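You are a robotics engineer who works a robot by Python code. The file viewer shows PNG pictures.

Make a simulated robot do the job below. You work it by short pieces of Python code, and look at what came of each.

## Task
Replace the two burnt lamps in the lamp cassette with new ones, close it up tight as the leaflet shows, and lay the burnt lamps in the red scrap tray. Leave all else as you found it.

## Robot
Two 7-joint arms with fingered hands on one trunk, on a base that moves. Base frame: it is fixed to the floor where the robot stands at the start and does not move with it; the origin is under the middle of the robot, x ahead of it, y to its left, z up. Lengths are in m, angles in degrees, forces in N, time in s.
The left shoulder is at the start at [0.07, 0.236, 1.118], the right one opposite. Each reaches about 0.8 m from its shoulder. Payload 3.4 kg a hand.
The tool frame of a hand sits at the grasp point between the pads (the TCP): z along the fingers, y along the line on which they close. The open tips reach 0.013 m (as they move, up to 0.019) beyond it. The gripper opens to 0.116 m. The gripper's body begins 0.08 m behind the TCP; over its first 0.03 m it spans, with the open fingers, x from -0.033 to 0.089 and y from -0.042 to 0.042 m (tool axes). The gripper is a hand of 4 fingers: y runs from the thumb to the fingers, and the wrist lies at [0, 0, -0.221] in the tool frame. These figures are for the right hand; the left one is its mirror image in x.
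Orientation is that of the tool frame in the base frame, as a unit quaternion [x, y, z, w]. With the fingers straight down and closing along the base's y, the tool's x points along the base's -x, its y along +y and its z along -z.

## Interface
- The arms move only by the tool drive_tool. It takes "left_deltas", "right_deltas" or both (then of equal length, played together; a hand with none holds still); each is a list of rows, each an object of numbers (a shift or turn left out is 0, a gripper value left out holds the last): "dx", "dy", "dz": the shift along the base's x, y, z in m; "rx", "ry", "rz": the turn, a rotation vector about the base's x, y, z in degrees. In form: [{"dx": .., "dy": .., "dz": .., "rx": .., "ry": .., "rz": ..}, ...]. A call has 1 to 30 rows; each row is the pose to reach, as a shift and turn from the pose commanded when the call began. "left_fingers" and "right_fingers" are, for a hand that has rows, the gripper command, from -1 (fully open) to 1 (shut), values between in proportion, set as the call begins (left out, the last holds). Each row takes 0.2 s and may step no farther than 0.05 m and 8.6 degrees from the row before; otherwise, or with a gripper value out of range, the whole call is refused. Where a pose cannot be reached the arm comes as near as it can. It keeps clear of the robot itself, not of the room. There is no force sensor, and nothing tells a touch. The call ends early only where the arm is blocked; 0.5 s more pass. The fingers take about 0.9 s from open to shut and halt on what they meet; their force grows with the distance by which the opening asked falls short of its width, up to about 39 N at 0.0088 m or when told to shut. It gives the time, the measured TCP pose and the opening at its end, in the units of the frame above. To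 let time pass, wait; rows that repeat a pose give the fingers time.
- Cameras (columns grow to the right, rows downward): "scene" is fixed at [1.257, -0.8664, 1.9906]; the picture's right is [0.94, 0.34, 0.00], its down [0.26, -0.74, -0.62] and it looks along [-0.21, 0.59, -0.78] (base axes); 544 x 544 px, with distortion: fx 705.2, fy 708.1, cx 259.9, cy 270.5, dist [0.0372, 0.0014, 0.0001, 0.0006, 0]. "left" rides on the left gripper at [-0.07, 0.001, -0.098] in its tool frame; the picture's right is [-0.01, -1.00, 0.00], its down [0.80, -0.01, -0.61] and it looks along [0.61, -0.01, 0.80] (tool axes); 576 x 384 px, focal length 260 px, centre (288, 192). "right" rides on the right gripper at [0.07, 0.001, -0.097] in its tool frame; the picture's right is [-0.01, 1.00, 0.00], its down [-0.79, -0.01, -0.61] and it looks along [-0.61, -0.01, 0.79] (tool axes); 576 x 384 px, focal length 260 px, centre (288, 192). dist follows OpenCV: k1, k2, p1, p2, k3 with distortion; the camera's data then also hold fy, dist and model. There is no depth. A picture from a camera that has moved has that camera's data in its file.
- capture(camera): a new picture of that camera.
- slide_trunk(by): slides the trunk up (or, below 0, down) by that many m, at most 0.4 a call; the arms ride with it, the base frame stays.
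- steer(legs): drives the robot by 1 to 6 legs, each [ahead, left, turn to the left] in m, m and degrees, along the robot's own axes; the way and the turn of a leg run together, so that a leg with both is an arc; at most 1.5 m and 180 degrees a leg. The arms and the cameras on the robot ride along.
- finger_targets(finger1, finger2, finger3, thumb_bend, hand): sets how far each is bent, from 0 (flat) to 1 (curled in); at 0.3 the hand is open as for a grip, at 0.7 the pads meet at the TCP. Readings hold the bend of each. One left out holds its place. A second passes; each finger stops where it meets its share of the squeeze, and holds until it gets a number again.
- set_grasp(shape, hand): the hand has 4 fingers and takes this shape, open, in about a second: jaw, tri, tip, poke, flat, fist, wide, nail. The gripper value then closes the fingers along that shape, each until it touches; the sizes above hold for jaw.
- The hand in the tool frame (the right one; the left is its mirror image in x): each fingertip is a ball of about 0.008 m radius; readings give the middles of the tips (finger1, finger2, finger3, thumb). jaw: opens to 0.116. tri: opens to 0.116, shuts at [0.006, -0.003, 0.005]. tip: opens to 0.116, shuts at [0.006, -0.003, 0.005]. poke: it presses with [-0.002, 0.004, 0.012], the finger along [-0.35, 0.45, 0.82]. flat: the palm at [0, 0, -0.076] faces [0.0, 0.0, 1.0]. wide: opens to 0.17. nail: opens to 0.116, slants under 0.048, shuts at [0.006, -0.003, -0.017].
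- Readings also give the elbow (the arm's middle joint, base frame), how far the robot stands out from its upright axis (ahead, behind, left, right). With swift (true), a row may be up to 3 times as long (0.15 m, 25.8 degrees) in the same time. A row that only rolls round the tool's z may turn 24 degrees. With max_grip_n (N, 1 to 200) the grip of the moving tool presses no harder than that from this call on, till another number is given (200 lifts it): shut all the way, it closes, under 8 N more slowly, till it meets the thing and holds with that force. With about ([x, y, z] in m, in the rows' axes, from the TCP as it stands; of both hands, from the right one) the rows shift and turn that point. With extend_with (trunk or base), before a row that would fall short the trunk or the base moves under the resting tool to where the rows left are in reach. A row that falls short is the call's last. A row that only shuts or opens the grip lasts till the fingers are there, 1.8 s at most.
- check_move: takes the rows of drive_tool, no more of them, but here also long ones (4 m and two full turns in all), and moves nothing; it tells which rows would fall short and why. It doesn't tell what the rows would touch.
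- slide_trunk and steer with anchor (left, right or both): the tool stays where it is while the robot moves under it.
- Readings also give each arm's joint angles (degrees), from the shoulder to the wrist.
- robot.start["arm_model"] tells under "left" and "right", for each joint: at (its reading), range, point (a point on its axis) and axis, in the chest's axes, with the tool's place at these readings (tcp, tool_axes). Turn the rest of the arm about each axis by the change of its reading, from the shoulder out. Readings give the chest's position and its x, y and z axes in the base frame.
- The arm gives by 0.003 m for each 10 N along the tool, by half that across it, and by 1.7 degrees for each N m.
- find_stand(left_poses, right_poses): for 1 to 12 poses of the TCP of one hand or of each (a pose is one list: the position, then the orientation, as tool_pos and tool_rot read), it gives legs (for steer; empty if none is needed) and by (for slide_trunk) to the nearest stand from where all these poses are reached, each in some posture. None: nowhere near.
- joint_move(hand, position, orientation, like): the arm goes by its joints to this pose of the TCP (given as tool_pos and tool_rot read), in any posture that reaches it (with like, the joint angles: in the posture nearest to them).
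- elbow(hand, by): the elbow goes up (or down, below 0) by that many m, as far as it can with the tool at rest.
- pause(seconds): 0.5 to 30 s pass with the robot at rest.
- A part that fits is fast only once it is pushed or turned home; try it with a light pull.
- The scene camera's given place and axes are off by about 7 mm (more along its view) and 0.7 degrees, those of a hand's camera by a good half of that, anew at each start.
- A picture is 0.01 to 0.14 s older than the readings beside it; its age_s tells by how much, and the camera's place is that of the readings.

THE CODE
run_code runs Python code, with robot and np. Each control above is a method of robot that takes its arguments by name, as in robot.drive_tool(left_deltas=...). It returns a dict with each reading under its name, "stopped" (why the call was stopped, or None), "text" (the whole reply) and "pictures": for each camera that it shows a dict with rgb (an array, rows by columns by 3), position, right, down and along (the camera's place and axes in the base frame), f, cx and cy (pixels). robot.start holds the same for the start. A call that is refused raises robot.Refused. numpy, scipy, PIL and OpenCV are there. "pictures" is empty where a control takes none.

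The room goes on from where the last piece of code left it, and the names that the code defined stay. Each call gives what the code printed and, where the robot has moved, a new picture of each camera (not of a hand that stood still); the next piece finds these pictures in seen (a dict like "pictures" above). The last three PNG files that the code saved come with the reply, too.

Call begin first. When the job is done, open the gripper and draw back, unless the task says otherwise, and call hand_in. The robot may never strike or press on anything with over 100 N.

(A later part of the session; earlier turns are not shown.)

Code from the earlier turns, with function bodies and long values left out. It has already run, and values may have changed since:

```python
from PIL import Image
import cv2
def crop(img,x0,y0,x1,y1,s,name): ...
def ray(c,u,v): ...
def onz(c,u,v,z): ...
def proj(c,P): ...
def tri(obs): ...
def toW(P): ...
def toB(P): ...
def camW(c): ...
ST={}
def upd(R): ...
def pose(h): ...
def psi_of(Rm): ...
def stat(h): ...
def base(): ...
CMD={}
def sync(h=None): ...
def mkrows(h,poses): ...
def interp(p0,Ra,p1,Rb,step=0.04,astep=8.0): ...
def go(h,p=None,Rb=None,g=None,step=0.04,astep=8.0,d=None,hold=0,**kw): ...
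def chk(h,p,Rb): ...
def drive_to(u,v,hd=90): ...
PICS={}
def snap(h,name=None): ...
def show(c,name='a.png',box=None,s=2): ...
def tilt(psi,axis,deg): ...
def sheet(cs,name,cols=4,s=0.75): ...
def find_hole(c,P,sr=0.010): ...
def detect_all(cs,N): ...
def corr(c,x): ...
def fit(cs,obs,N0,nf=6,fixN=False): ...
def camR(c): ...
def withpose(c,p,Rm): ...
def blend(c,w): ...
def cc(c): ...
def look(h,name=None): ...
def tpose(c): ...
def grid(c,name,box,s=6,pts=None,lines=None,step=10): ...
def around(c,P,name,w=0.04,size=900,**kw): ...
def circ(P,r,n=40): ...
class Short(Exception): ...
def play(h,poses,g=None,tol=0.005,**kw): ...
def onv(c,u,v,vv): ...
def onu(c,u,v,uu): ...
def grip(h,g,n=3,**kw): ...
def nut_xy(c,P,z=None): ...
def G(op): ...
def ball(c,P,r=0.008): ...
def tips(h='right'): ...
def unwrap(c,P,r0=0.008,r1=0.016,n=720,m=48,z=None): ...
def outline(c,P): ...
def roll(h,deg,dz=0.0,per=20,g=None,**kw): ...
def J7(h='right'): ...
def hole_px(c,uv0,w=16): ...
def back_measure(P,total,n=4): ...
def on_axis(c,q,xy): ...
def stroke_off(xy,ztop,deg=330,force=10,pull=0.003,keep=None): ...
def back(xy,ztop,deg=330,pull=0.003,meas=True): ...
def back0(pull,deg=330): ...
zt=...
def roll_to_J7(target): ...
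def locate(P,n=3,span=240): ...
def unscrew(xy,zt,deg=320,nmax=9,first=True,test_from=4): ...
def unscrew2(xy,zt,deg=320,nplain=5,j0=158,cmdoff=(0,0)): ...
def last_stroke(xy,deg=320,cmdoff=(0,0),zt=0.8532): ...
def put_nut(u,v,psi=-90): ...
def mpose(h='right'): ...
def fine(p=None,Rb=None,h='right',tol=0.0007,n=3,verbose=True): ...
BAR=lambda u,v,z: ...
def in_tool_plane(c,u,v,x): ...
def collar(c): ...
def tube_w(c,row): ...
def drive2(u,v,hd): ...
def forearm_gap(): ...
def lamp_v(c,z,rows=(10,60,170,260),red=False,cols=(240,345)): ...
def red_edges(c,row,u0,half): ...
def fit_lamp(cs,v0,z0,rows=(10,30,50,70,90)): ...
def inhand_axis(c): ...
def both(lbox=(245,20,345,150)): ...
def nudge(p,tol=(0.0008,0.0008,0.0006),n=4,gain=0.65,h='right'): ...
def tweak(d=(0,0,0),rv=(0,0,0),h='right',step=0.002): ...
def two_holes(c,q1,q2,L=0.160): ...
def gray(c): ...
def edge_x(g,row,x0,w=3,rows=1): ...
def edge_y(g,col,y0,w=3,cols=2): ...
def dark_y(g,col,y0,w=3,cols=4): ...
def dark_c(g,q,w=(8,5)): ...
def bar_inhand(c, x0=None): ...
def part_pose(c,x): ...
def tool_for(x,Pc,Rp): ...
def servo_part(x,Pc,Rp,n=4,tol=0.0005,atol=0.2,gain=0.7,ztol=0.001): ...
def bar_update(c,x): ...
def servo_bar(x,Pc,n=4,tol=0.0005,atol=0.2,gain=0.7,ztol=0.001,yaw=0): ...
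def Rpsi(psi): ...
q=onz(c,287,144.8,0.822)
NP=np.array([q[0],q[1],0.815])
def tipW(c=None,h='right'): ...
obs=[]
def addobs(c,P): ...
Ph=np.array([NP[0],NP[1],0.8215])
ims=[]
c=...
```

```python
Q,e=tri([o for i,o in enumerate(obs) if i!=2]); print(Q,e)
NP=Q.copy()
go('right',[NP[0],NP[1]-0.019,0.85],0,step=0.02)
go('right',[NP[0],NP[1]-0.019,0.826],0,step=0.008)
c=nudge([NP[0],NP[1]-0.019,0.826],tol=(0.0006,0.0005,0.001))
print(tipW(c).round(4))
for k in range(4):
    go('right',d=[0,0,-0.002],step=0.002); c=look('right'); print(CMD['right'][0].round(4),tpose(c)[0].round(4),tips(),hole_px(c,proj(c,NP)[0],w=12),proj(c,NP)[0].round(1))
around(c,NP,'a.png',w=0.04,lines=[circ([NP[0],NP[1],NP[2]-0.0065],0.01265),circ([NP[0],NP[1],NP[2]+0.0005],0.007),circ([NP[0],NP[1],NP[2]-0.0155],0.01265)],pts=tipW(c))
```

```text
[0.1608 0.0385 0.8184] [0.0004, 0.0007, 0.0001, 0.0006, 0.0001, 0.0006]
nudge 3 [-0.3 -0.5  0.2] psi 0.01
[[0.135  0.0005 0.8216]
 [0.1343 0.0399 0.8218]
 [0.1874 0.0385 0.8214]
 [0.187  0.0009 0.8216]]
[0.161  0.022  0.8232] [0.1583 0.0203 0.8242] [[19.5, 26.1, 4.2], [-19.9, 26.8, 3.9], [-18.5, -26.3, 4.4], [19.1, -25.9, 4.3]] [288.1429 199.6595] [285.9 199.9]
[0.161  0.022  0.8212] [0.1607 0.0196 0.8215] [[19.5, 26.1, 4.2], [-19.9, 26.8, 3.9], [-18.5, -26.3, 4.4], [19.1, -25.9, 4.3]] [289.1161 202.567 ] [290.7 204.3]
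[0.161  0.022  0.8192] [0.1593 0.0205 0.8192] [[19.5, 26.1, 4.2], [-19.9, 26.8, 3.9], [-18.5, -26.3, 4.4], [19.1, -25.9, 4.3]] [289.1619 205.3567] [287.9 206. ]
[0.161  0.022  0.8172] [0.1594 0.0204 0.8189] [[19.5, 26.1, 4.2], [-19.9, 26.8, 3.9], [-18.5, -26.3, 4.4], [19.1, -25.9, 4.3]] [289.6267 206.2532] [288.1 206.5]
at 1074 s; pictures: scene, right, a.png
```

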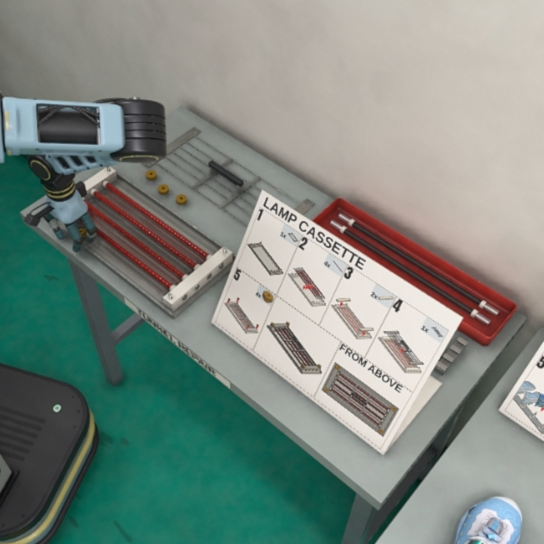

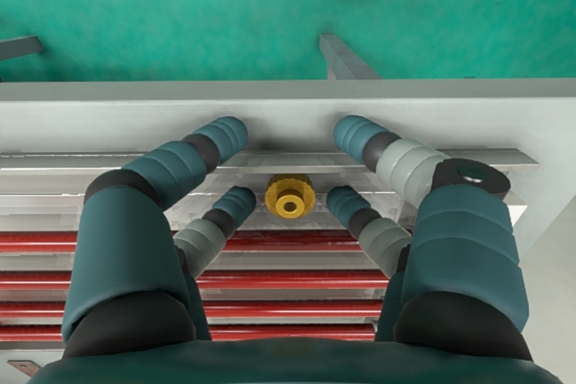

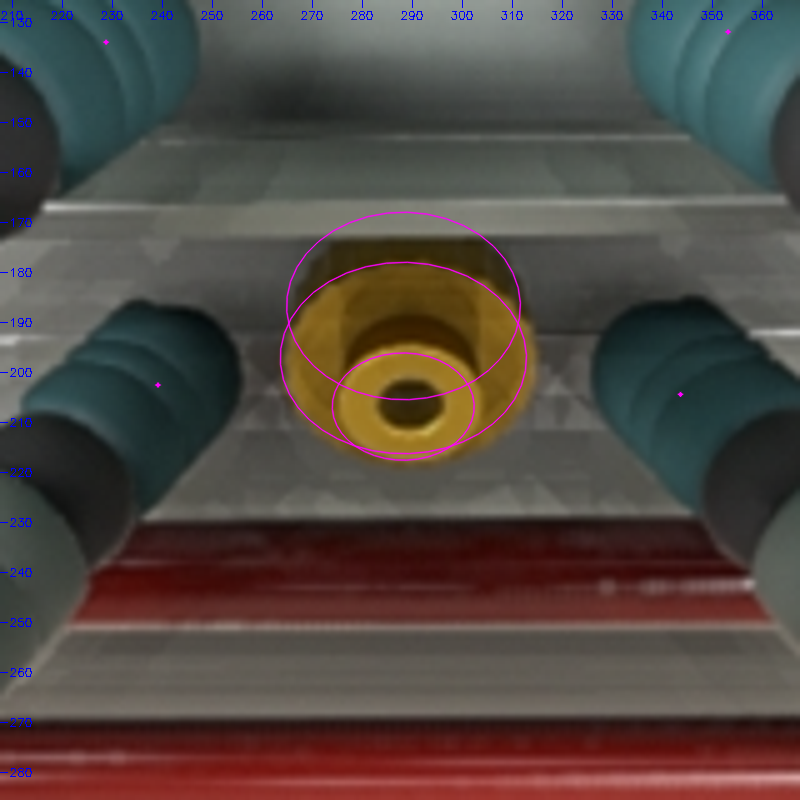

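```python
go('right',d=[0,0,0.035],step=0.008)
R=upd(robot.set_grasp(shape='nail',hand='right')); grip('right',G(0.036),n=4); print(tips(),ST['right_opening'])
go('right',[NP[0],NP[1]-0.019,0.810],0,step=0.01)
c=nudge([NP[0],NP[1]-0.019,0.810],tol=(0.0007,0.0006,0.001))
print(tipW(c).round(4))
grid(c,'a.png',(170,110,410,270),s=4,pts=tipW(c))
```

```text
[[19.5, 25.1, -17.2], [-19.1, 24.4, -17.5], [-18.2, -24.9, -16.9], [19.4, -24.7, -16.1]] 0.0363
nudge 1 [0.6 0.4 0.9] psi -0.01
[[ 0.1351 -0.0004  0.8263]
 [ 0.1358  0.0382  0.8266]
 [ 0.1851  0.0373  0.8261]
 [ 0.1849 -0.0003  0.8253]]
at 1081 s; pictures: scene, right, a.png
```

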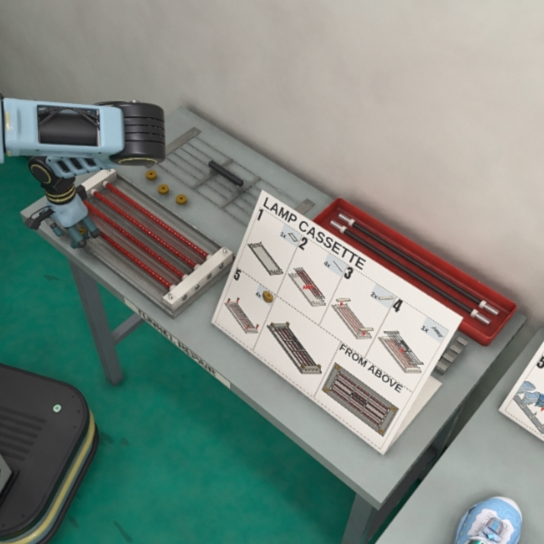

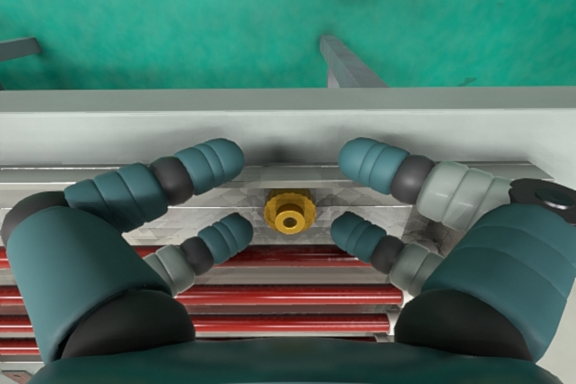

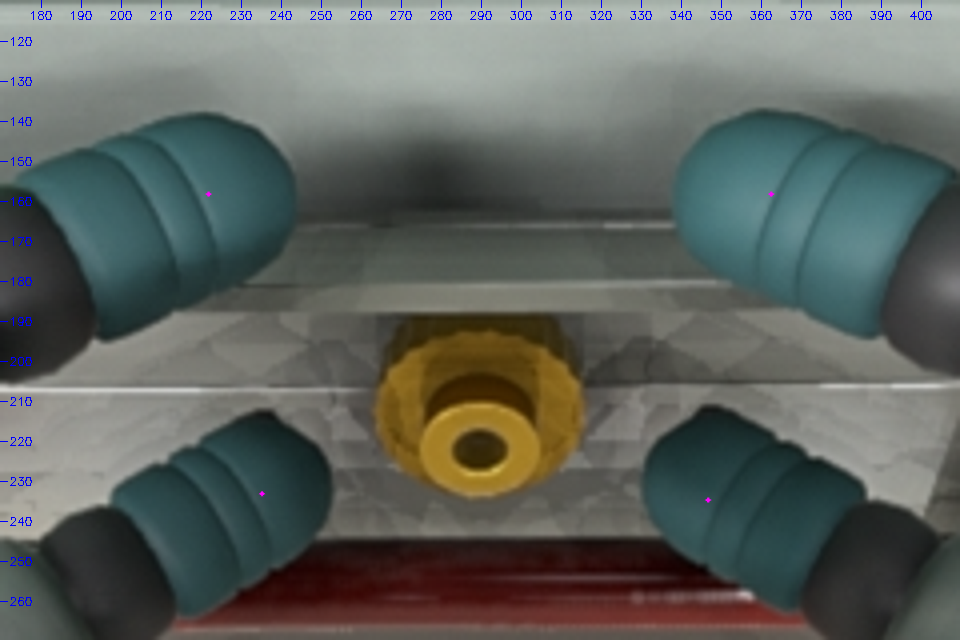

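```python
go('right',d=[0,0,-0.006],step=0.003)
for k in range(5):
    go('right',d=[0,0,-0.002],step=0.002); c=look('right'); print(CMD['right'][0].round(4),tpose(c)[0].round(4),tips()[1:3],hole_px(c,proj(c,NP)[0],w=12),proj(c,NP)[0].round(1))
    if k>=1 and tpose(c)[0][2]-CMD['right'][0][2]>0.0015: break
print(tipW(c).round(4))
grid(c,'a.png',(200,170,380,290),s=5,pts=tipW(c))
```

```text
[0.1618 0.0201 0.8004] [0.1606 0.0191 0.802 ] [[-19.1, 24.4, -17.5], [-18.2, -24.9, -16.9]] [292.1866 232.9321] [290.8 233.5]
[0.1618 0.0201 0.7984] [0.1617 0.0182 0.8002] [[-19.1, 24.4, -17.5], [-18.2, -24.9, -16.9]] [292.2405 239.6922] [293.2 238. ]
[[ 0.1366 -0.0013  0.8174]
 [ 0.1372  0.0373  0.8176]
 [ 0.1865  0.0364  0.8171]
 [ 0.1864 -0.0012  0.8164]]
at 1083 s; pictures: scene, right, a.png
```

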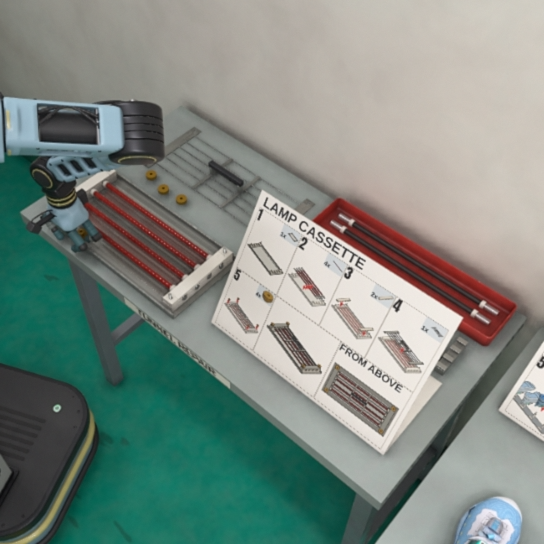

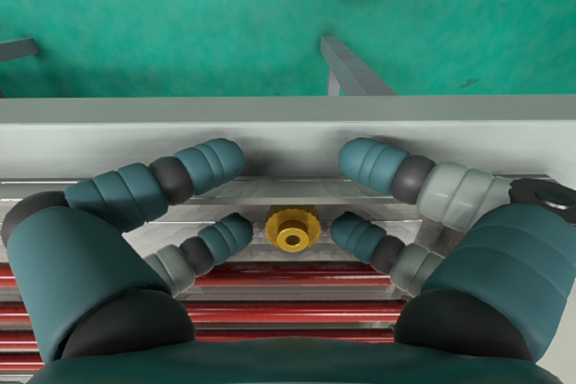

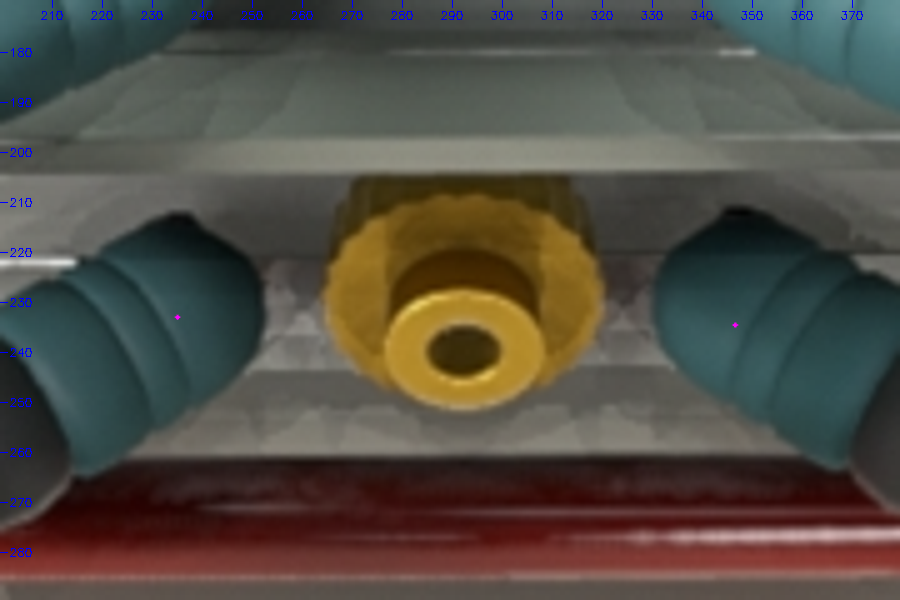

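```python
for k in range(2):
    go('right',d=[0,0.0004,-0.0015],step=0.002); c=look('right'); print(CMD['right'][0].round(4),tpose(c)[0].round(4),tips()[1:3],hole_px(c,proj(c,NP)[0],w=12),proj(c,NP)[0].round(1))
    if tpose(c)[0][2]-CMD['right'][0][2]>0.0026: break
print(tipW(c).round(4))
grid(c,'a.png',(200,170,380,290),s=5,pts=tipW(c))
```

```text
[0.1618 0.0205 0.7969] [0.1608 0.0195 0.7984] [[-19.1, 24.4, -17.5], [-18.2, -24.9, -16.9]] [291.93   240.9577] [291.2 239.1]
[0.1618 0.0209 0.7954] [0.1601 0.0191 0.7973] [[-19.1, 24.4, -17.5], [-18.2, -24.9, -16.9]] [291.131  240.9855] [289.7 241.5]
[[ 0.135  -0.0004  0.8145]
 [ 0.1357  0.0382  0.8148]
 [ 0.185   0.0373  0.8143]
 [ 0.1848 -0.0003  0.8134]]
at 1084 s; pictures: scene, a.png
```

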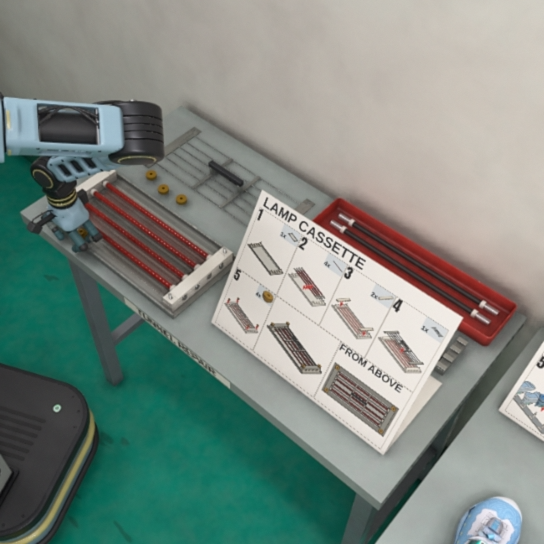

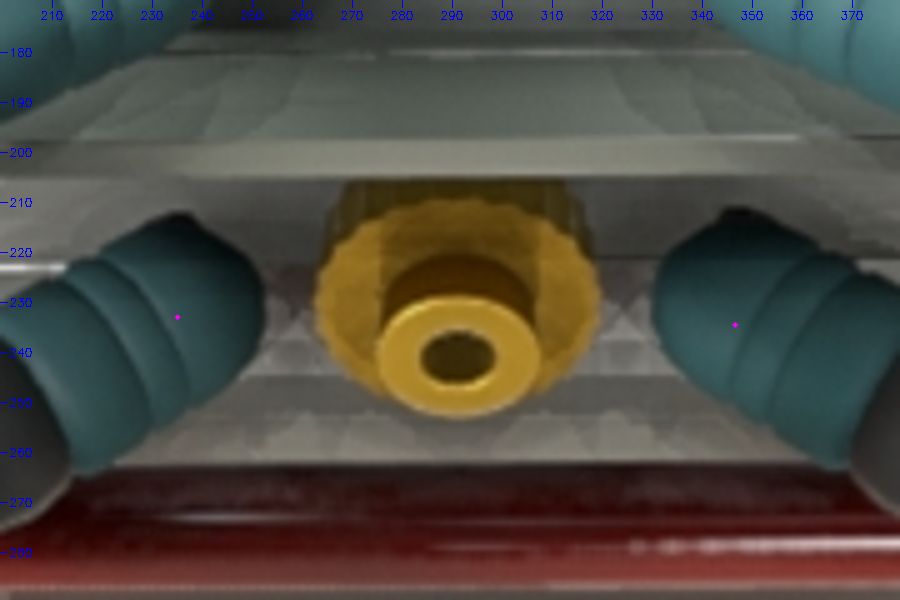

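```python
go('right',d=[0,-0.0004,0.001],step=0.002)
grip('right',1.0,n=3,max_grip_n=5)
c=look('right'); q=hole_px(c,(291,241),w=14); print('shut',tips(),q,ST['time_s'])
ims=[grid(c,None,(220,180,365,280),s=4)]
go('right',d=[0,0,0.006],step=0.006)
for k in range(3):
    c=look('right'); q=hole_px(c,(291,238),w=14); print(k,tips()[1:3],q,ST['time_s'],tpose(c)[0].round(4))
    ims.append(grid(c,None,(220,180,365,280),s=4))
    if k<2: upd(robot.pause(seconds=1.0))
go('right',d=[0,0,-0.004],step=0.006)
Image.fromarray(np.vstack([np.hstack(ims[:2]),np.hstack(ims[2:])])).save('a.png')
```

```text
shut [[19.3, 5.8, -18.0], [-19.0, 18.4, -17.8], [-18.9, -18.2, -18.7], [19.8, -5.8, -17.6]] [290.7152 242.4445] 1090.0
0 [[-19.0, 18.4, -17.8], [-18.9, -18.2, -18.7]] [290.6544 242.3539] 1091.0 [0.1591 0.0192 0.803 ]
1 [[-19.0, 18.4, -17.8], [-18.9, -18.2, -18.7]] [290.6697 242.3534] 1092.2 [0.1591 0.019  0.803 ]
2 [[-19.0, 18.4, -17.8], [-18.9, -18.2, -18.7]] [290.6563 242.3649] 1093.5 [0.1591 0.0191 0.803 ]
at 1095 s; pictures: scene, right, a.png
```

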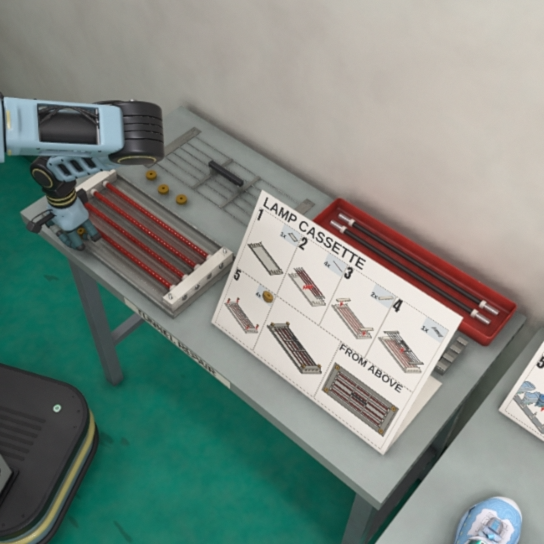

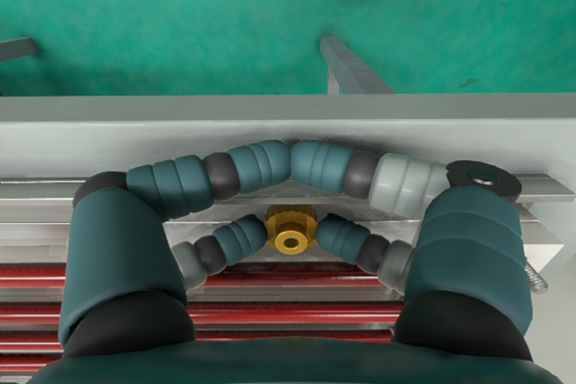

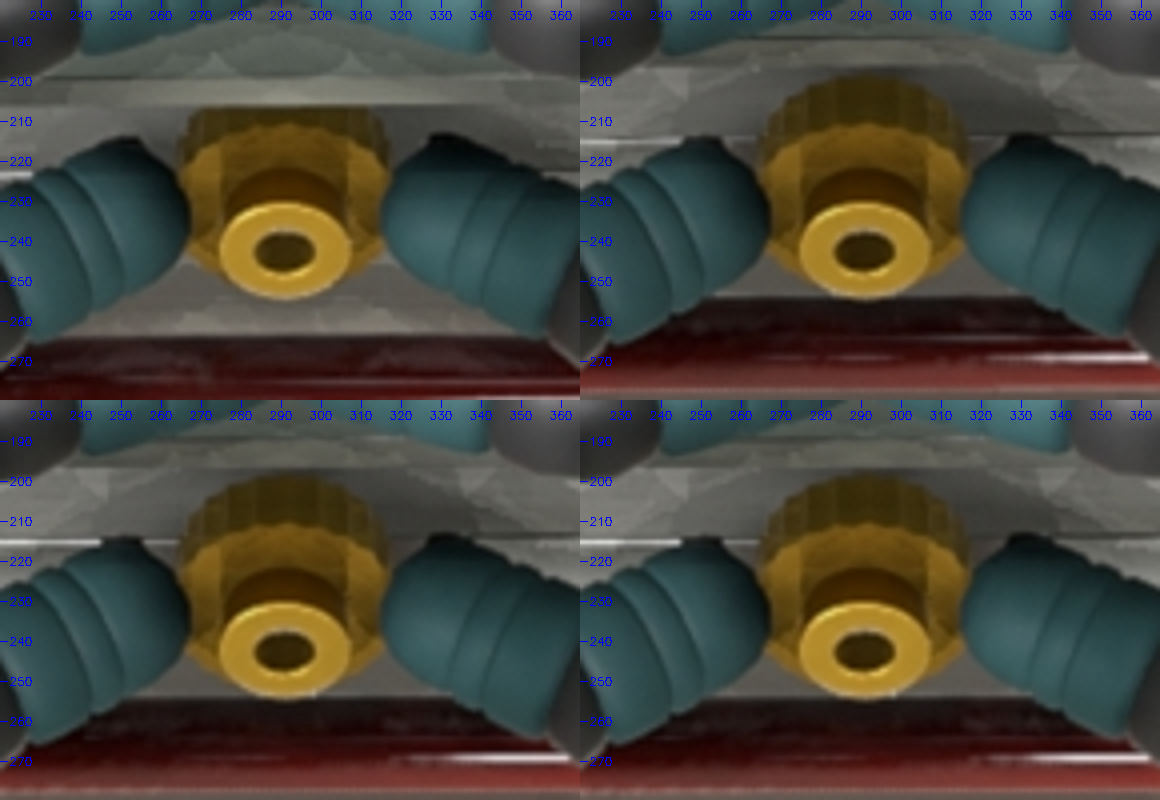

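```python
r=chk('right',[0.05,0.31,0.80],0)
go('right',d=[0,0,0.05],step=0.008)
c=look('right'); q=hole_px(c,(291,241),w=14); print(q,tpose(c)[0])
assert abs(q[1]-242.4)<1.5
go('right',[0.05,0.31,0.848],0,step=0.025)
c=look('right'); q=hole_px(c,(291,241),w=14); print(q,tpose(c)[0])
go('right',[0.05,0.31,0.805],0,step=0.008)
c=look('right'); q=hole_px(c,(291,241),w=14); print(q,tpose(c)[0]); stat('right')
```

```text
right hand would fall short: row 1 (row 1: the arm is stretched; short by 0.018 m and 0.0 degrees; the last pose is in reach with the trunk moved by -0.05 m; with extend_with the robot looks for a place from which the rows are in reach)
right fingertips at the last pose, as now bent (base frame): [[0.55, 0.27, 0.818], [0.553, 0.31, 0.818], [0.587, 0.296, 0.818], [0.561, 0.265, 0.818]]
[290.7209 242.2521] [0.161  0.0188 0.8486]
[290.7038 242.1618] [0.0512 0.3085 0.849 ]
SHORT None err [-0.0004 -0.0022  0.0256] 0.1194683599670928
time_s: 1104.3
left_tool_pos: [0.0954, 0.0117, 1.0632]
left_tool_rot: [0.988, 0.154, 0.001, 0.001]
left_opening: 0.093
left_shape: jaw
left_bend: [0.38, 0.38, 0.38, 0.38]
left_fingertips: [[-0.019, 0.0539, 0.0053], [0.0188, 0.0537, 0.0055], [0.0182, -0.0554, 0.0042], [-0.019, -0.0539, 0.0052]]
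left_joint angles: [81.2, 75.6, -84.0, 137.9, -93.3, 89.8, 78.6]
left_elbow: [-0.1568, -0.1663, 1.2885]
right_tool_pos: [0.5627, 0.2839, 0.8306]
right_tool_rot: [-0.557, 0.831, -0.001, 0.0]
right_opening: 
right p [0.0496 0.3078 0.8306] psi -0.0 z [ 0.002 -0.001 -1.   ] open 0.0061 J [65.5, 4.4, -99.4, 8.6, 97.4, -64.1, -61.7] elb [0.157 0.05  1.18 ] stop None
Traceback (most recent call last):
  File "code128", line 8, in <module>
    go('right',[0.05,0.31,0.805],0,step=0.008)
    ~~^^^^^^^^^^^^^^^^^^^^^^^^^^^^^^^^^^^^^^^^
  File "code6", line 55, in go
    return play(h,ps,g,**kw)
  File "code15", line 12, in play
    print('SHORT',R['stopped'],'err',p-CMD[h][0],ea); print(R['text'][:500]); stat(h); sync(h); raise Short()
                                                                                                ^^^^^^^^^^^^^
Short
at 1104 s; pictures: scene, right
```

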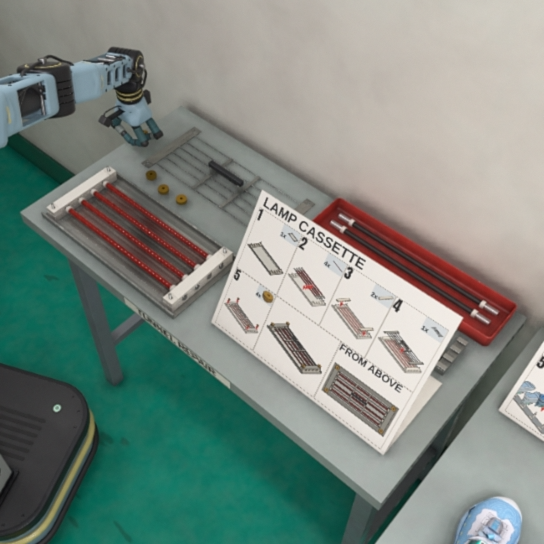

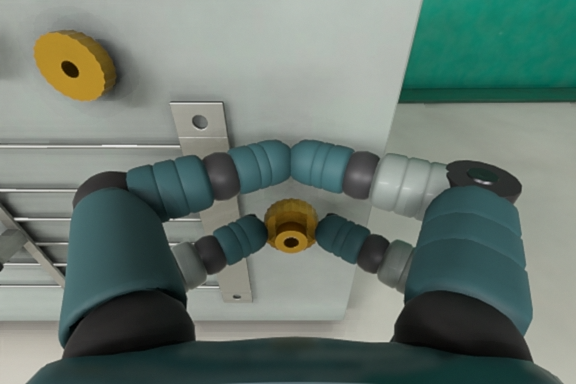

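```python
R=upd(robot.slide_trunk(by=-0.075,anchor='right')); print(R['stopped']); sync(); base(); stat('right')
go('right',[0.046,0.31,0.803],0,step=0.008)
c=look('right'); q=hole_px(c,(291,241),w=14); print(q,tpose(c)[0])
zt=0.7975-0.0057
go('right',d=[0,0,zt+0.0005-tpose(c)[0][2]],step=0.003)
c=look('right'); q=hole_px(c,(291,241),w=14); print(q,tpose(c)[0],CMD['right'][0])
```

```text
None
base [ 0.0746 -0.3337  0.    ] 113.89999999999999 chest [ 0.0744 -0.3288  1.2939] [-0.801, 0.139]
right p [0.0495 0.3079 0.8303] psi -0.0 z [ 0.002 -0.001 -1.   ] open 0.0061 J [65.4, 0.6, -99.0, 1.2, 98.7, -65.2, -65.5] elb [0.142 0.043 1.177] stop None
SHORT None err [ 0.0038 -0.0022  0.0192] 0.23159091072490134
time_s: 1108.6
left_tool_pos: [0.0958, 0.0117, 1.0576]
left_tool_rot: [0.988, 0.154, 0.001, 0.001]
left_opening: 0.093
left_shape: jaw
left_bend: [0.38, 0.38, 0.38, 0.38]
left_fingertips: [[-0.019, 0.0539, 0.0053], [0.0188, 0.0537, 0.0055], [0.0182, -0.0554, 0.0042], [-0.019, -0.0539, 0.0052]]
left_joint angles: [81.1, 75.6, -84.0, 137.9, -93.5, 89.7, 78.6]
left_elbow: [-0.1541, -0.1636, 1.2838]
right_tool_pos: [0.5629, 0.2839, 0.8222]
right_tool_rot: [-0.557, 0.831, -0.002, 0.0]
right_opening: 
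right p [0.0498 0.3078 0.8222] psi -0.0 z [ 0.003 -0.002 -1.   ] open 0.0061 J [65.8, 7.8, -99.8, 15.5, 96.0, -63.4, -57.9] elb [0.174 0.059 1.177] stop None
Traceback (most recent call last):
  File "code129", line 3, in <module>
    go('right',[0.046,0.31,0.803],0,step=0.008)
    ~~^^^^^^^^^^^^^^^^^^^^^^^^^^^^^^^^^^^^^^^^^
  File "code6", line 55, in go
    return play(h,ps,g,**kw)
  File "code15", line 12, in play
    print('SHORT',R['stopped'],'err',p-CMD[h][0],ea); print(R['text'][:500]); stat(h); sync(h); raise Short()
                                                                                                ^^^^^^^^^^^^^
Short
at 1109 s; pictures: scene, right, left
```

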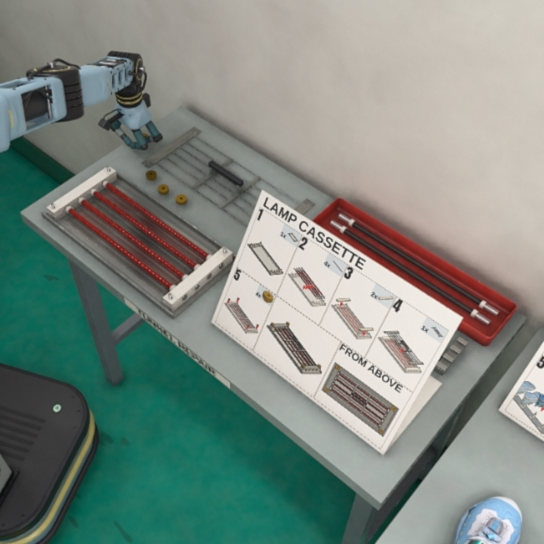

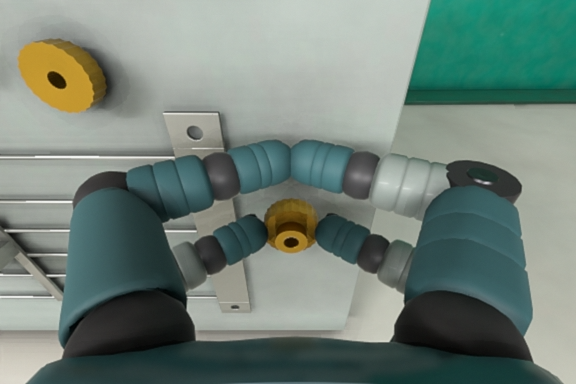

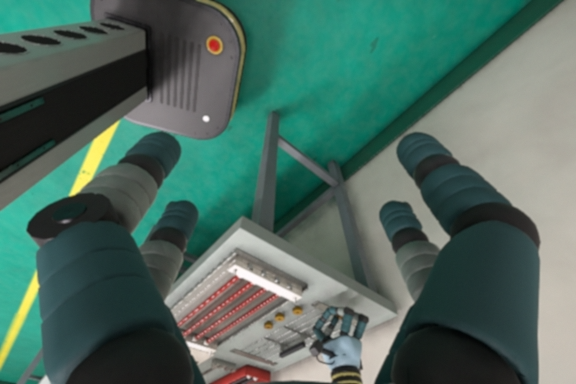

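```python
go('right',[0.047,0.295,0.905],0,step=0.02)
R=upd(robot.slide_trunk(by=-0.07)); print(R['stopped']); sync(); base(); stat('right')
r=chk('right',[0.046,0.305,0.79],0)
go('right',[0.046,0.305,0.803],0,step=0.008)
c=look('right'); q=hole_px(c,(291,241),w=14); print(q,tpose(c)[0])
zt=0.7975-0.0057
go('right',d=[0,0,zt+0.0005-tpose(c)[0][2]],step=0.003)
c=look('right'); q=hole_px(c,(291,241),w=14); print(q,tpose(c)[0],CMD['right'][0])
```

```text
None
base [ 0.0746 -0.3337  0.    ] 113.89999999999999 chest [ 0.072  -0.3294  1.2243] [-0.731, 0.209]
right p [0.0476 0.2933 0.8356] psi -0.0 z [ 0.001 -0.003 -1.   ] open 0.0061 J [79.7, 27.4, -105.7, 55.6, 93.9, -68.0, -37.5] elb [0.256 0.095 1.17 ] stop None
every row is in reach
right fingertips at the last pose, as now bent (base frame): [[0.546, 0.267, 0.807], [0.549, 0.307, 0.807], [0.582, 0.293, 0.807], [0.557, 0.263, 0.807]]
[290.858  242.1119] [0.046  0.3041 0.8035]
[290.8202 242.7748] [0.0462 0.3046 0.7929] [0.046  0.305  0.7918]
at 1116 s; pictures: scene, right, left
```

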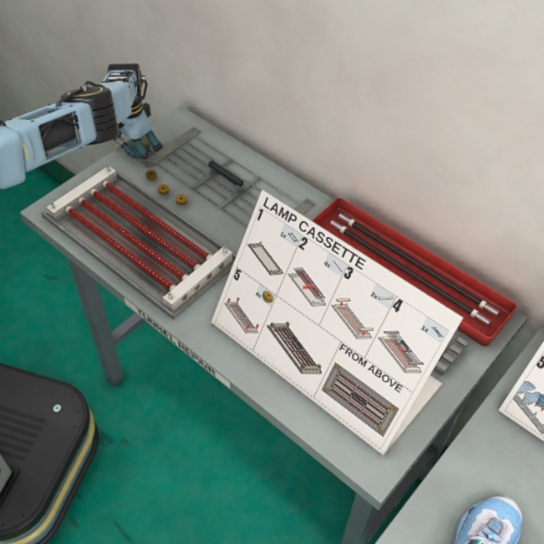

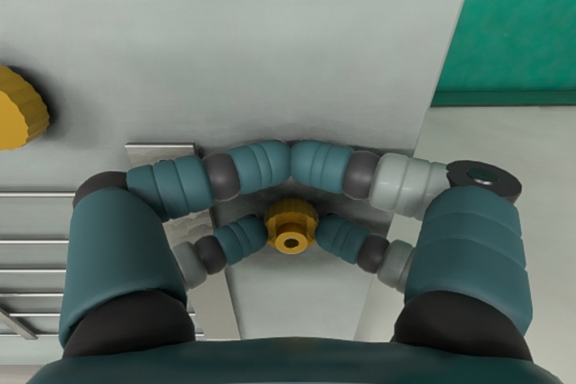

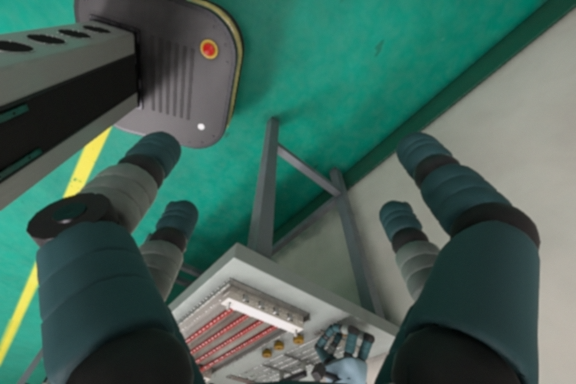

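```python
go('right',d=[0,0,0.0006],step=0.003)
grip('right',G(0.034),n=4)
go('right',d=[0,0,0.03],step=0.008)
c=look('right'); q=hole_px(c,proj(c,[0.046,0.324,0.8135])[0],w=14); FN=onz(c,*q,0.8135); print(q,FN)
go('right',d=[0,0,0.06],step=0.02)
R=upd(robot.set_grasp(shape='jaw',hand='right')); grip('right',G(0.035),n=3,max_grip_n=30)
r=chk('right',[0.2815,0.3697,0.841],-90); r=chk('right',[0.2564,0.1176,0.8698],-90); r=chk('right',[0.2564,0.1176,0.91],-90)
sheet_=[PICS[k]['rgb'] for k in ['guard_ref','guard_up6','guard_up22','guard_down']]
Image.fromarray(np.vstack([np.hstack(sheet_[:2]),np.hstack(sheet_[2:])])).save('a.png')
```

```text
[289.0811 200.5155] [0.046  0.3246 0.8135]
every row is in reach
right fingertips at the last pose, as now bent (base frame): [[0.793, 0.283, 0.835], [0.828, 0.269, 0.835], [0.809, 0.223, 0.835], [0.773, 0.236, 0.835]]
every row is in reach
right fingertips at the last pose, as now bent (base frame): [[0.674, 0.06, 0.864], [0.709, 0.045, 0.864], [0.69, -0.001, 0.864], [0.655, 0.013, 0.864]]
every row is in reach
right fingertips at the last pose, as now bent (base frame): [[0.674, 0.06, 0.904], [0.709, 0.045, 0.904], [0.69, -0.001, 0.904], [0.655, 0.013, 0.904]]
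at 1124 s; pictures: scene, right, a.png
```

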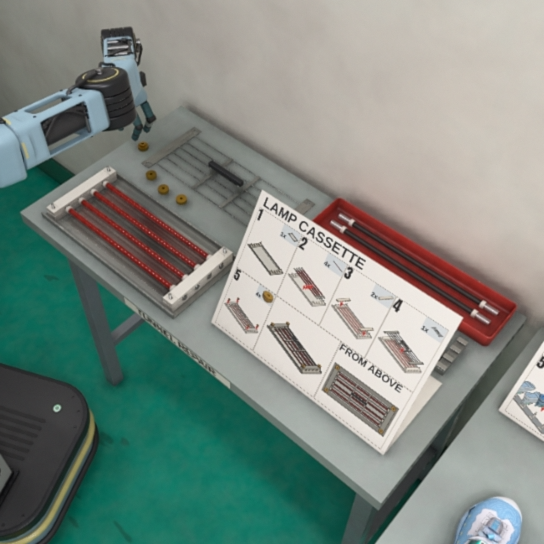

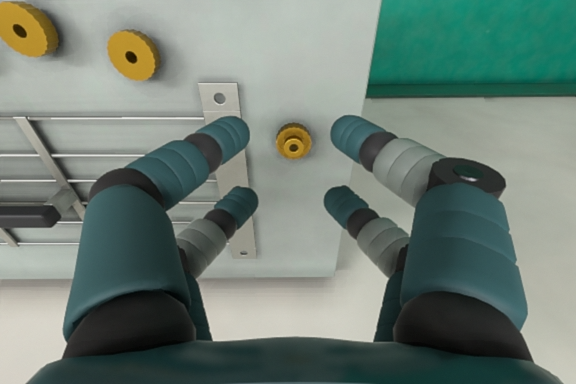

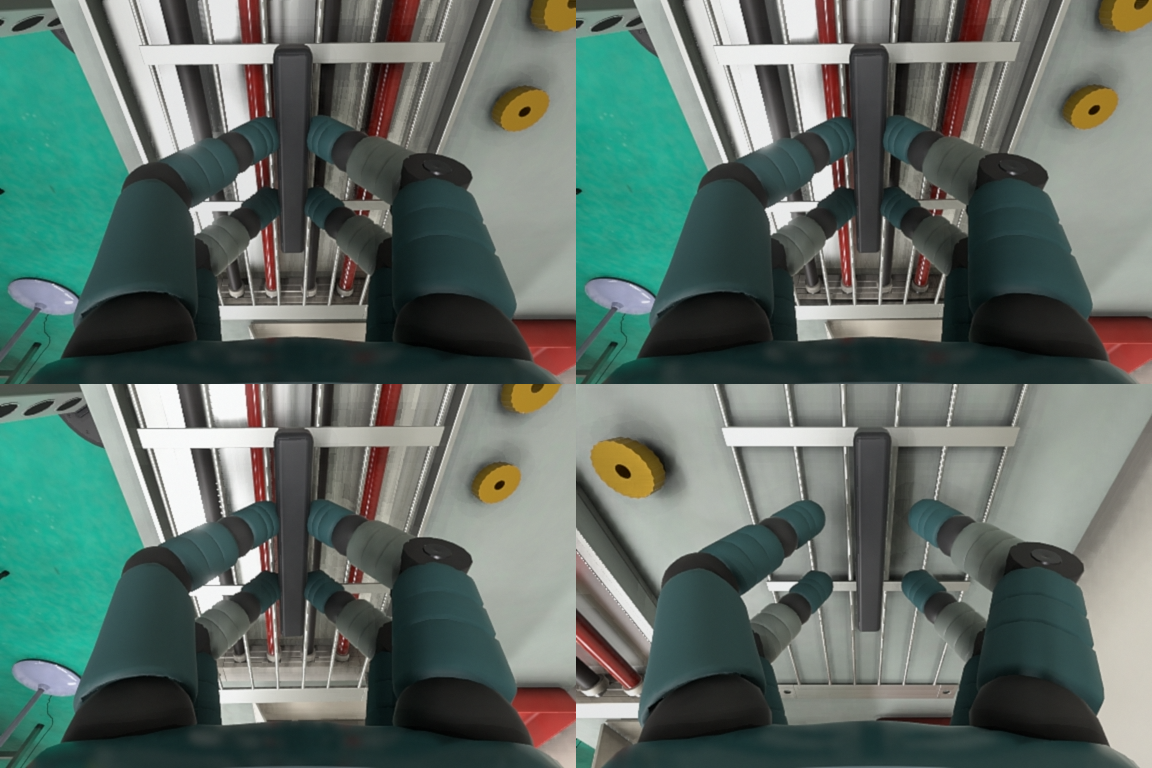

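```python
go('right',[0.16,0.33,0.92],-45); go('right',[0.17,0.37,0.90],-90)
stat('right')
GP=[look('right')]
GH0=np.array([[0.0963,0.2895,0.803],[0.0963,0.4497,0.803],[0.4661,0.2895,0.803],[0.4661,0.4497,0.803]])
go('right',[0.14,0.37,0.89],-90); GP.append(look('right'))
ims=[]
for c in GP:
    ims.append(np.hstack([cv2.resize(around(c,P,None,w=0.02,size=400,pts=[P]),(400,400)) for P in GH0[:2]]))
Image.fromarray(np.vstack(ims)).save('a.png')
```

```text
right p [0.1694 0.3707 0.899 ] psi -90.1 z [ 0.008 -0.    -1.   ] open 0.0342 J [83.6, 35.7, -101.6, 42.6, 97.5, -75.9, 30.3] elb [0.291 0.098 1.193] stop None
at 1128 s; pictures: scene, right, a.png
```

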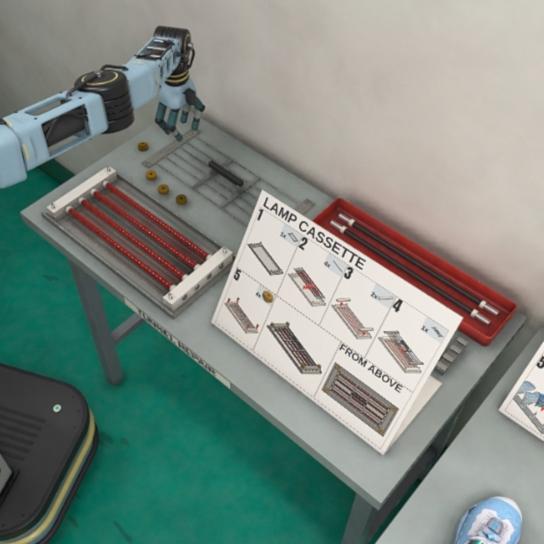

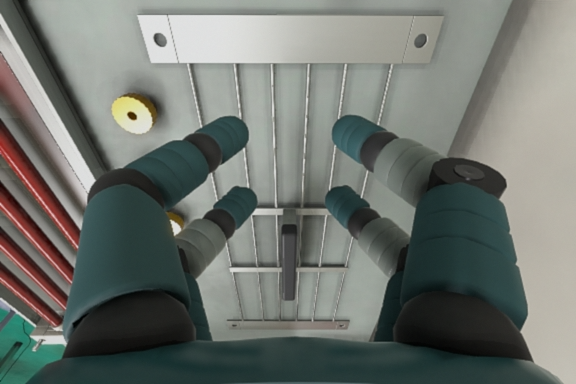

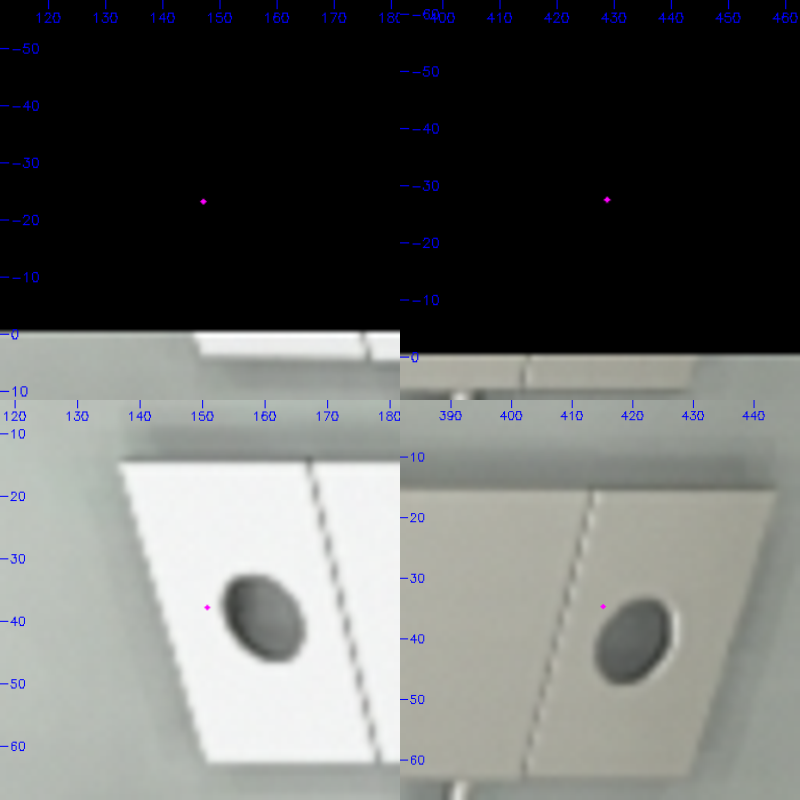

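```python
GP=GP[1:]
for p_ in [[0.10,0.37,0.90],[0.08,0.33,0.90],[0.25,0.37,0.90],[0.33,0.35,0.90]]:
    go('right',p_,-90); GP.append(look('right'))
GH0=np.array([[0.0975,0.2940,0.803],[0.0975,0.4530,0.803],[0.4661,0.2895,0.803],[0.4661,0.4497,0.803]])
ims=[]
for i,c in enumerate(GP):
    row=[]
    for P in GH0:
        uv=proj(c,P)[0]
        if not(10<uv[0]<566 and 10<uv[1]<374): row.append(np.zeros((200,200,3),np.uint8)); continue
        row.append(cv2.resize(grid(c,None,(int(uv[0])-20,int(uv[1])-20,int(uv[0])+20,int(uv[1])+20),s=5,pts=[P]),(200,200)))
    ims.append(np.hstack(row))
Image.fromarray(np.vstack(ims)).save('a.png'); stat('right')
```

```text
right p [0.3322 0.3497 0.8991] psi -89.8 z [ 0.002  0.002 -1.   ] open 0.0342 J [81.8, 60.2, -99.7, 56.7, 95.7, -73.5, 19.7] elb [0.405 0.062 1.204] stop None
at 1133 s; pictures: scene, right, a.png
```

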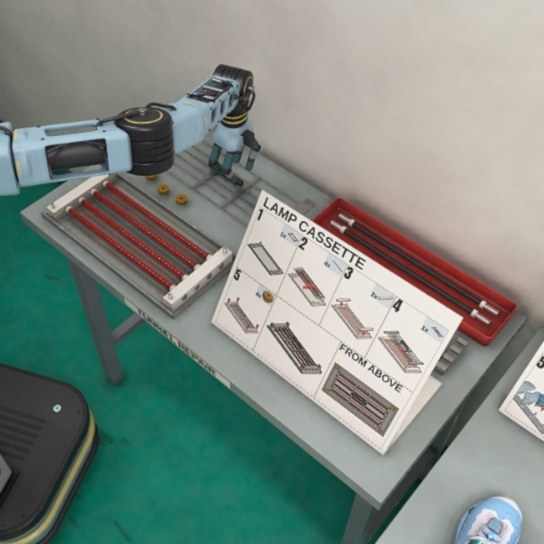

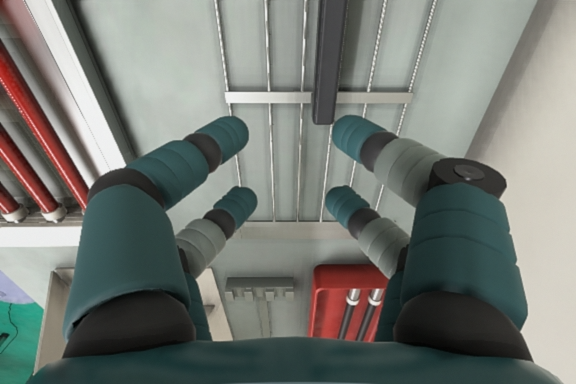

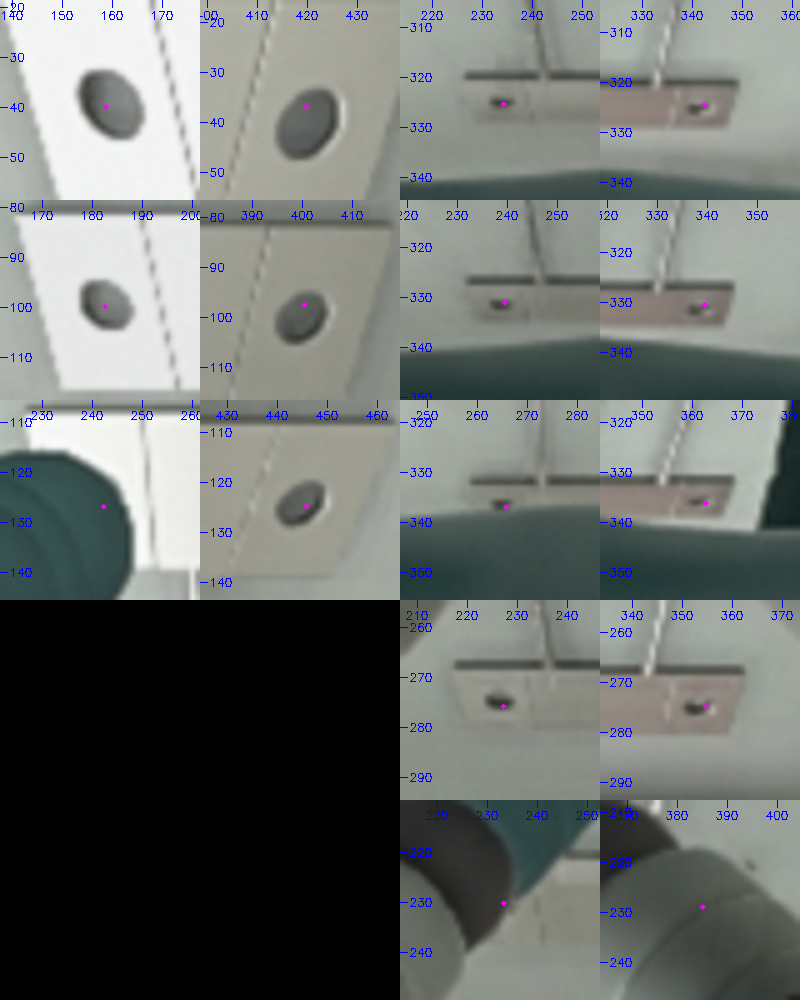

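```python
go('right',[0.282,0.3713,0.875],-90.75,step=0.02)
go('right',[0.282,0.3713,0.8405],-90.75,step=0.008)
c=nudge([0.282,0.3713,0.8395],tol=(0.0008,0.0006,0.0007))
PICS['g_pre']=c
grip('right',1.0,n=4,max_grip_n=30)
c=look('right','g_grip'); stat('right'); print(tpose(c)[0],tips())
Image.fromarray(np.vstack([np.hstack([PICS['g_pre']['rgb'],c['rgb']]),np.hstack([PICS['guard_ref']['rgb'],PICS['guard_up22']['rgb']])])).save('a.png')
```

```text
nudge 3 [-0.1 -0.2 -0. ] psi -90.91
right p [0.2832 0.3724 0.84  ] psi -90.9 z [ 0.004 -0.001 -1.   ] open 0.0103 J [73.3, 42.9, -96.6, 35.0, 97.6, -69.7, 16.2] elb [0.332 0.084 1.166] stop None
[0.2835 0.3719 0.8401] [[18.6, 12.0, 4.3], [-19.3, 13.0, 4.2], [-18.8, -11.1, 4.2], [19.2, -10.6, 4.8]]
at 1140 s; pictures: scene, right, a.png
```

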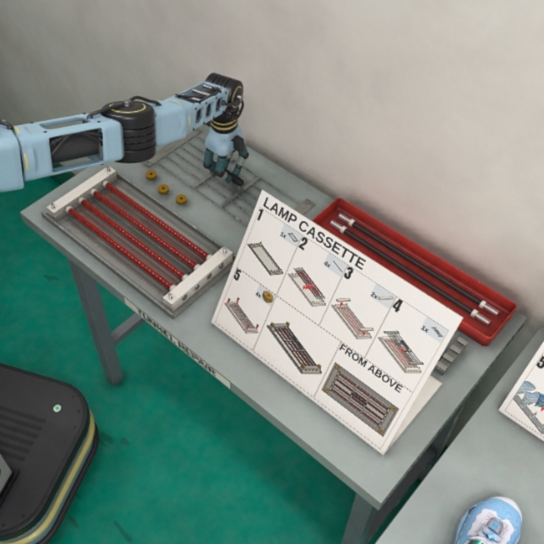

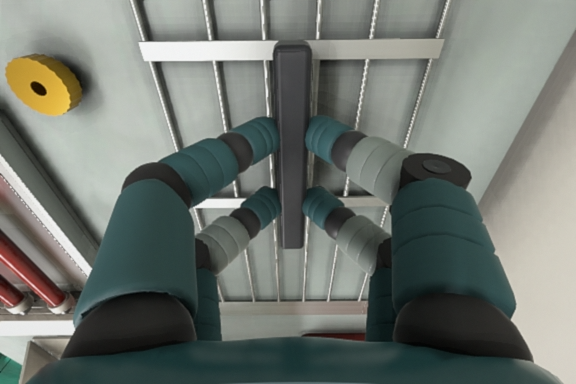

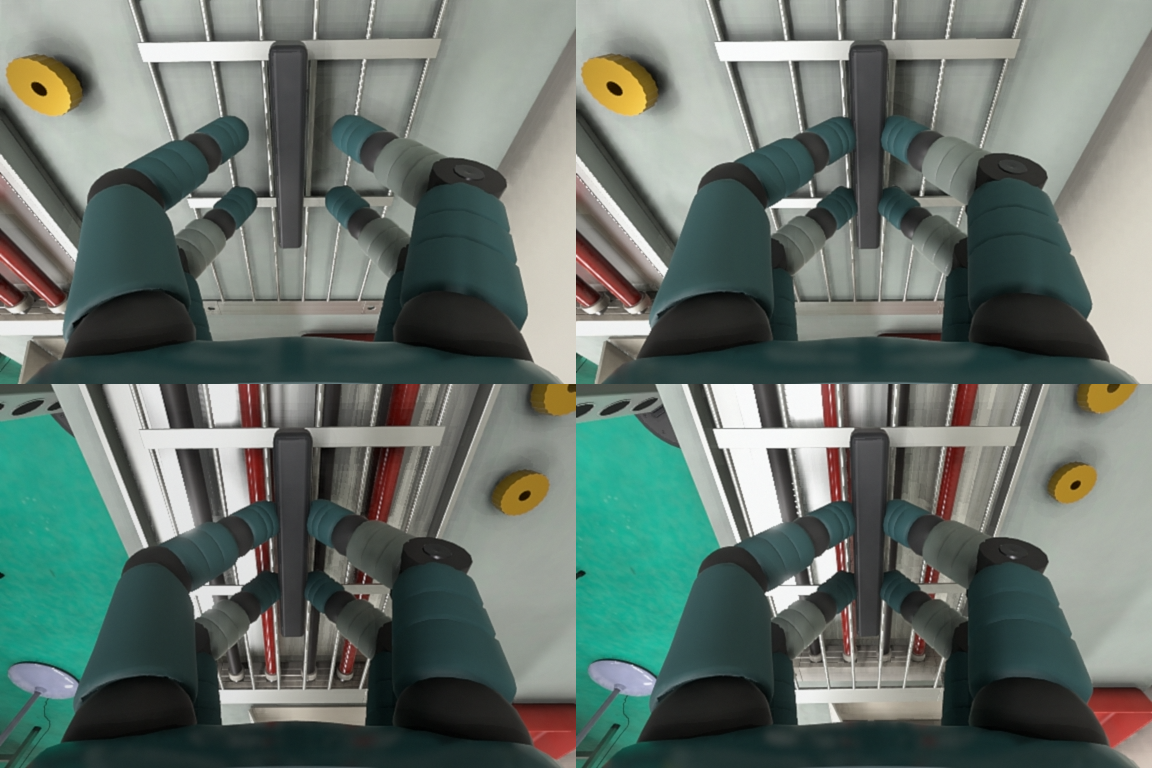

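```python
go('right',d=[0,0,0.015],step=0.005)
c=look('right','g_up'); 
go('right',[0.275,0.365,0.905],-90.3,step=0.012)
go('right',[0.2575,0.1172,0.903],-90,step=0.02)
stat('right')
c=look('right','g_over'); print(tpose(c)[0],tpose(c)[1].as_euler('xyz',degrees=True))
Image.fromarray(np.vstack([np.hstack([PICS['g_up']['rgb'],c['rgb']]),np.hstack([PICS['guard_ref']['rgb'],PICS['guard_up22']['rgb']])])).save('a.png')
stat('left'); base()
for p_ in ([-0.02,0.04,1.0],[0.06,0.10,0.95],[0.04,0.117,0.93]):
    r=chk('left',p_,180)
```

```text
right p [0.2553 0.1172 0.9023] psi -90.0 z [ 0.005  0.005 -1.   ] open 0.0099 J [79.6, 89.1, -102.0, 127.4, 75.4, -72.6, 64.3] elb [ 0.5   -0.035  1.222] stop None
[0.2546 0.1179 0.9025] [ 179.7417    0.3396 -179.9768]
left p [-0.2773 -0.121   0.9881] psi 130.1 z [ 0.003 -0.001 -1.   ] open 0.093 J [79.0, 75.3, -84.1, 137.4, -95.4, 88.7, 78.4] elb [-0.444 -0.379  1.221] stop None
base [ 0.0746 -0.3337  0.    ] 113.89999999999999 chest [ 0.0757 -0.3306  1.2352] [-0.738, 0.202]
every row is in reach
left fingertips at the last pose, as now bent (base frame): [[0.441, 0.025, 0.994], [0.455, 0.06, 0.994], [0.355, 0.102, 0.995], [0.341, 0.066, 0.994]]
every row is in reach
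left fingertips at the last pose, as now bent (base frame): [[0.538, 0.05, 0.944], [0.552, 0.086, 0.944], [0.451, 0.127, 0.945], [0.438, 0.091, 0.944]]
every row is in reach
left fingertips at the last pose, as now bent (base frame): [[0.526, 0.074, 0.924], [0.54, 0.109, 0.924], [0.439, 0.15, 0.925], [0.426, 0.115, 0.924]]
at 1146 s; pictures: scene, right, a.png
```

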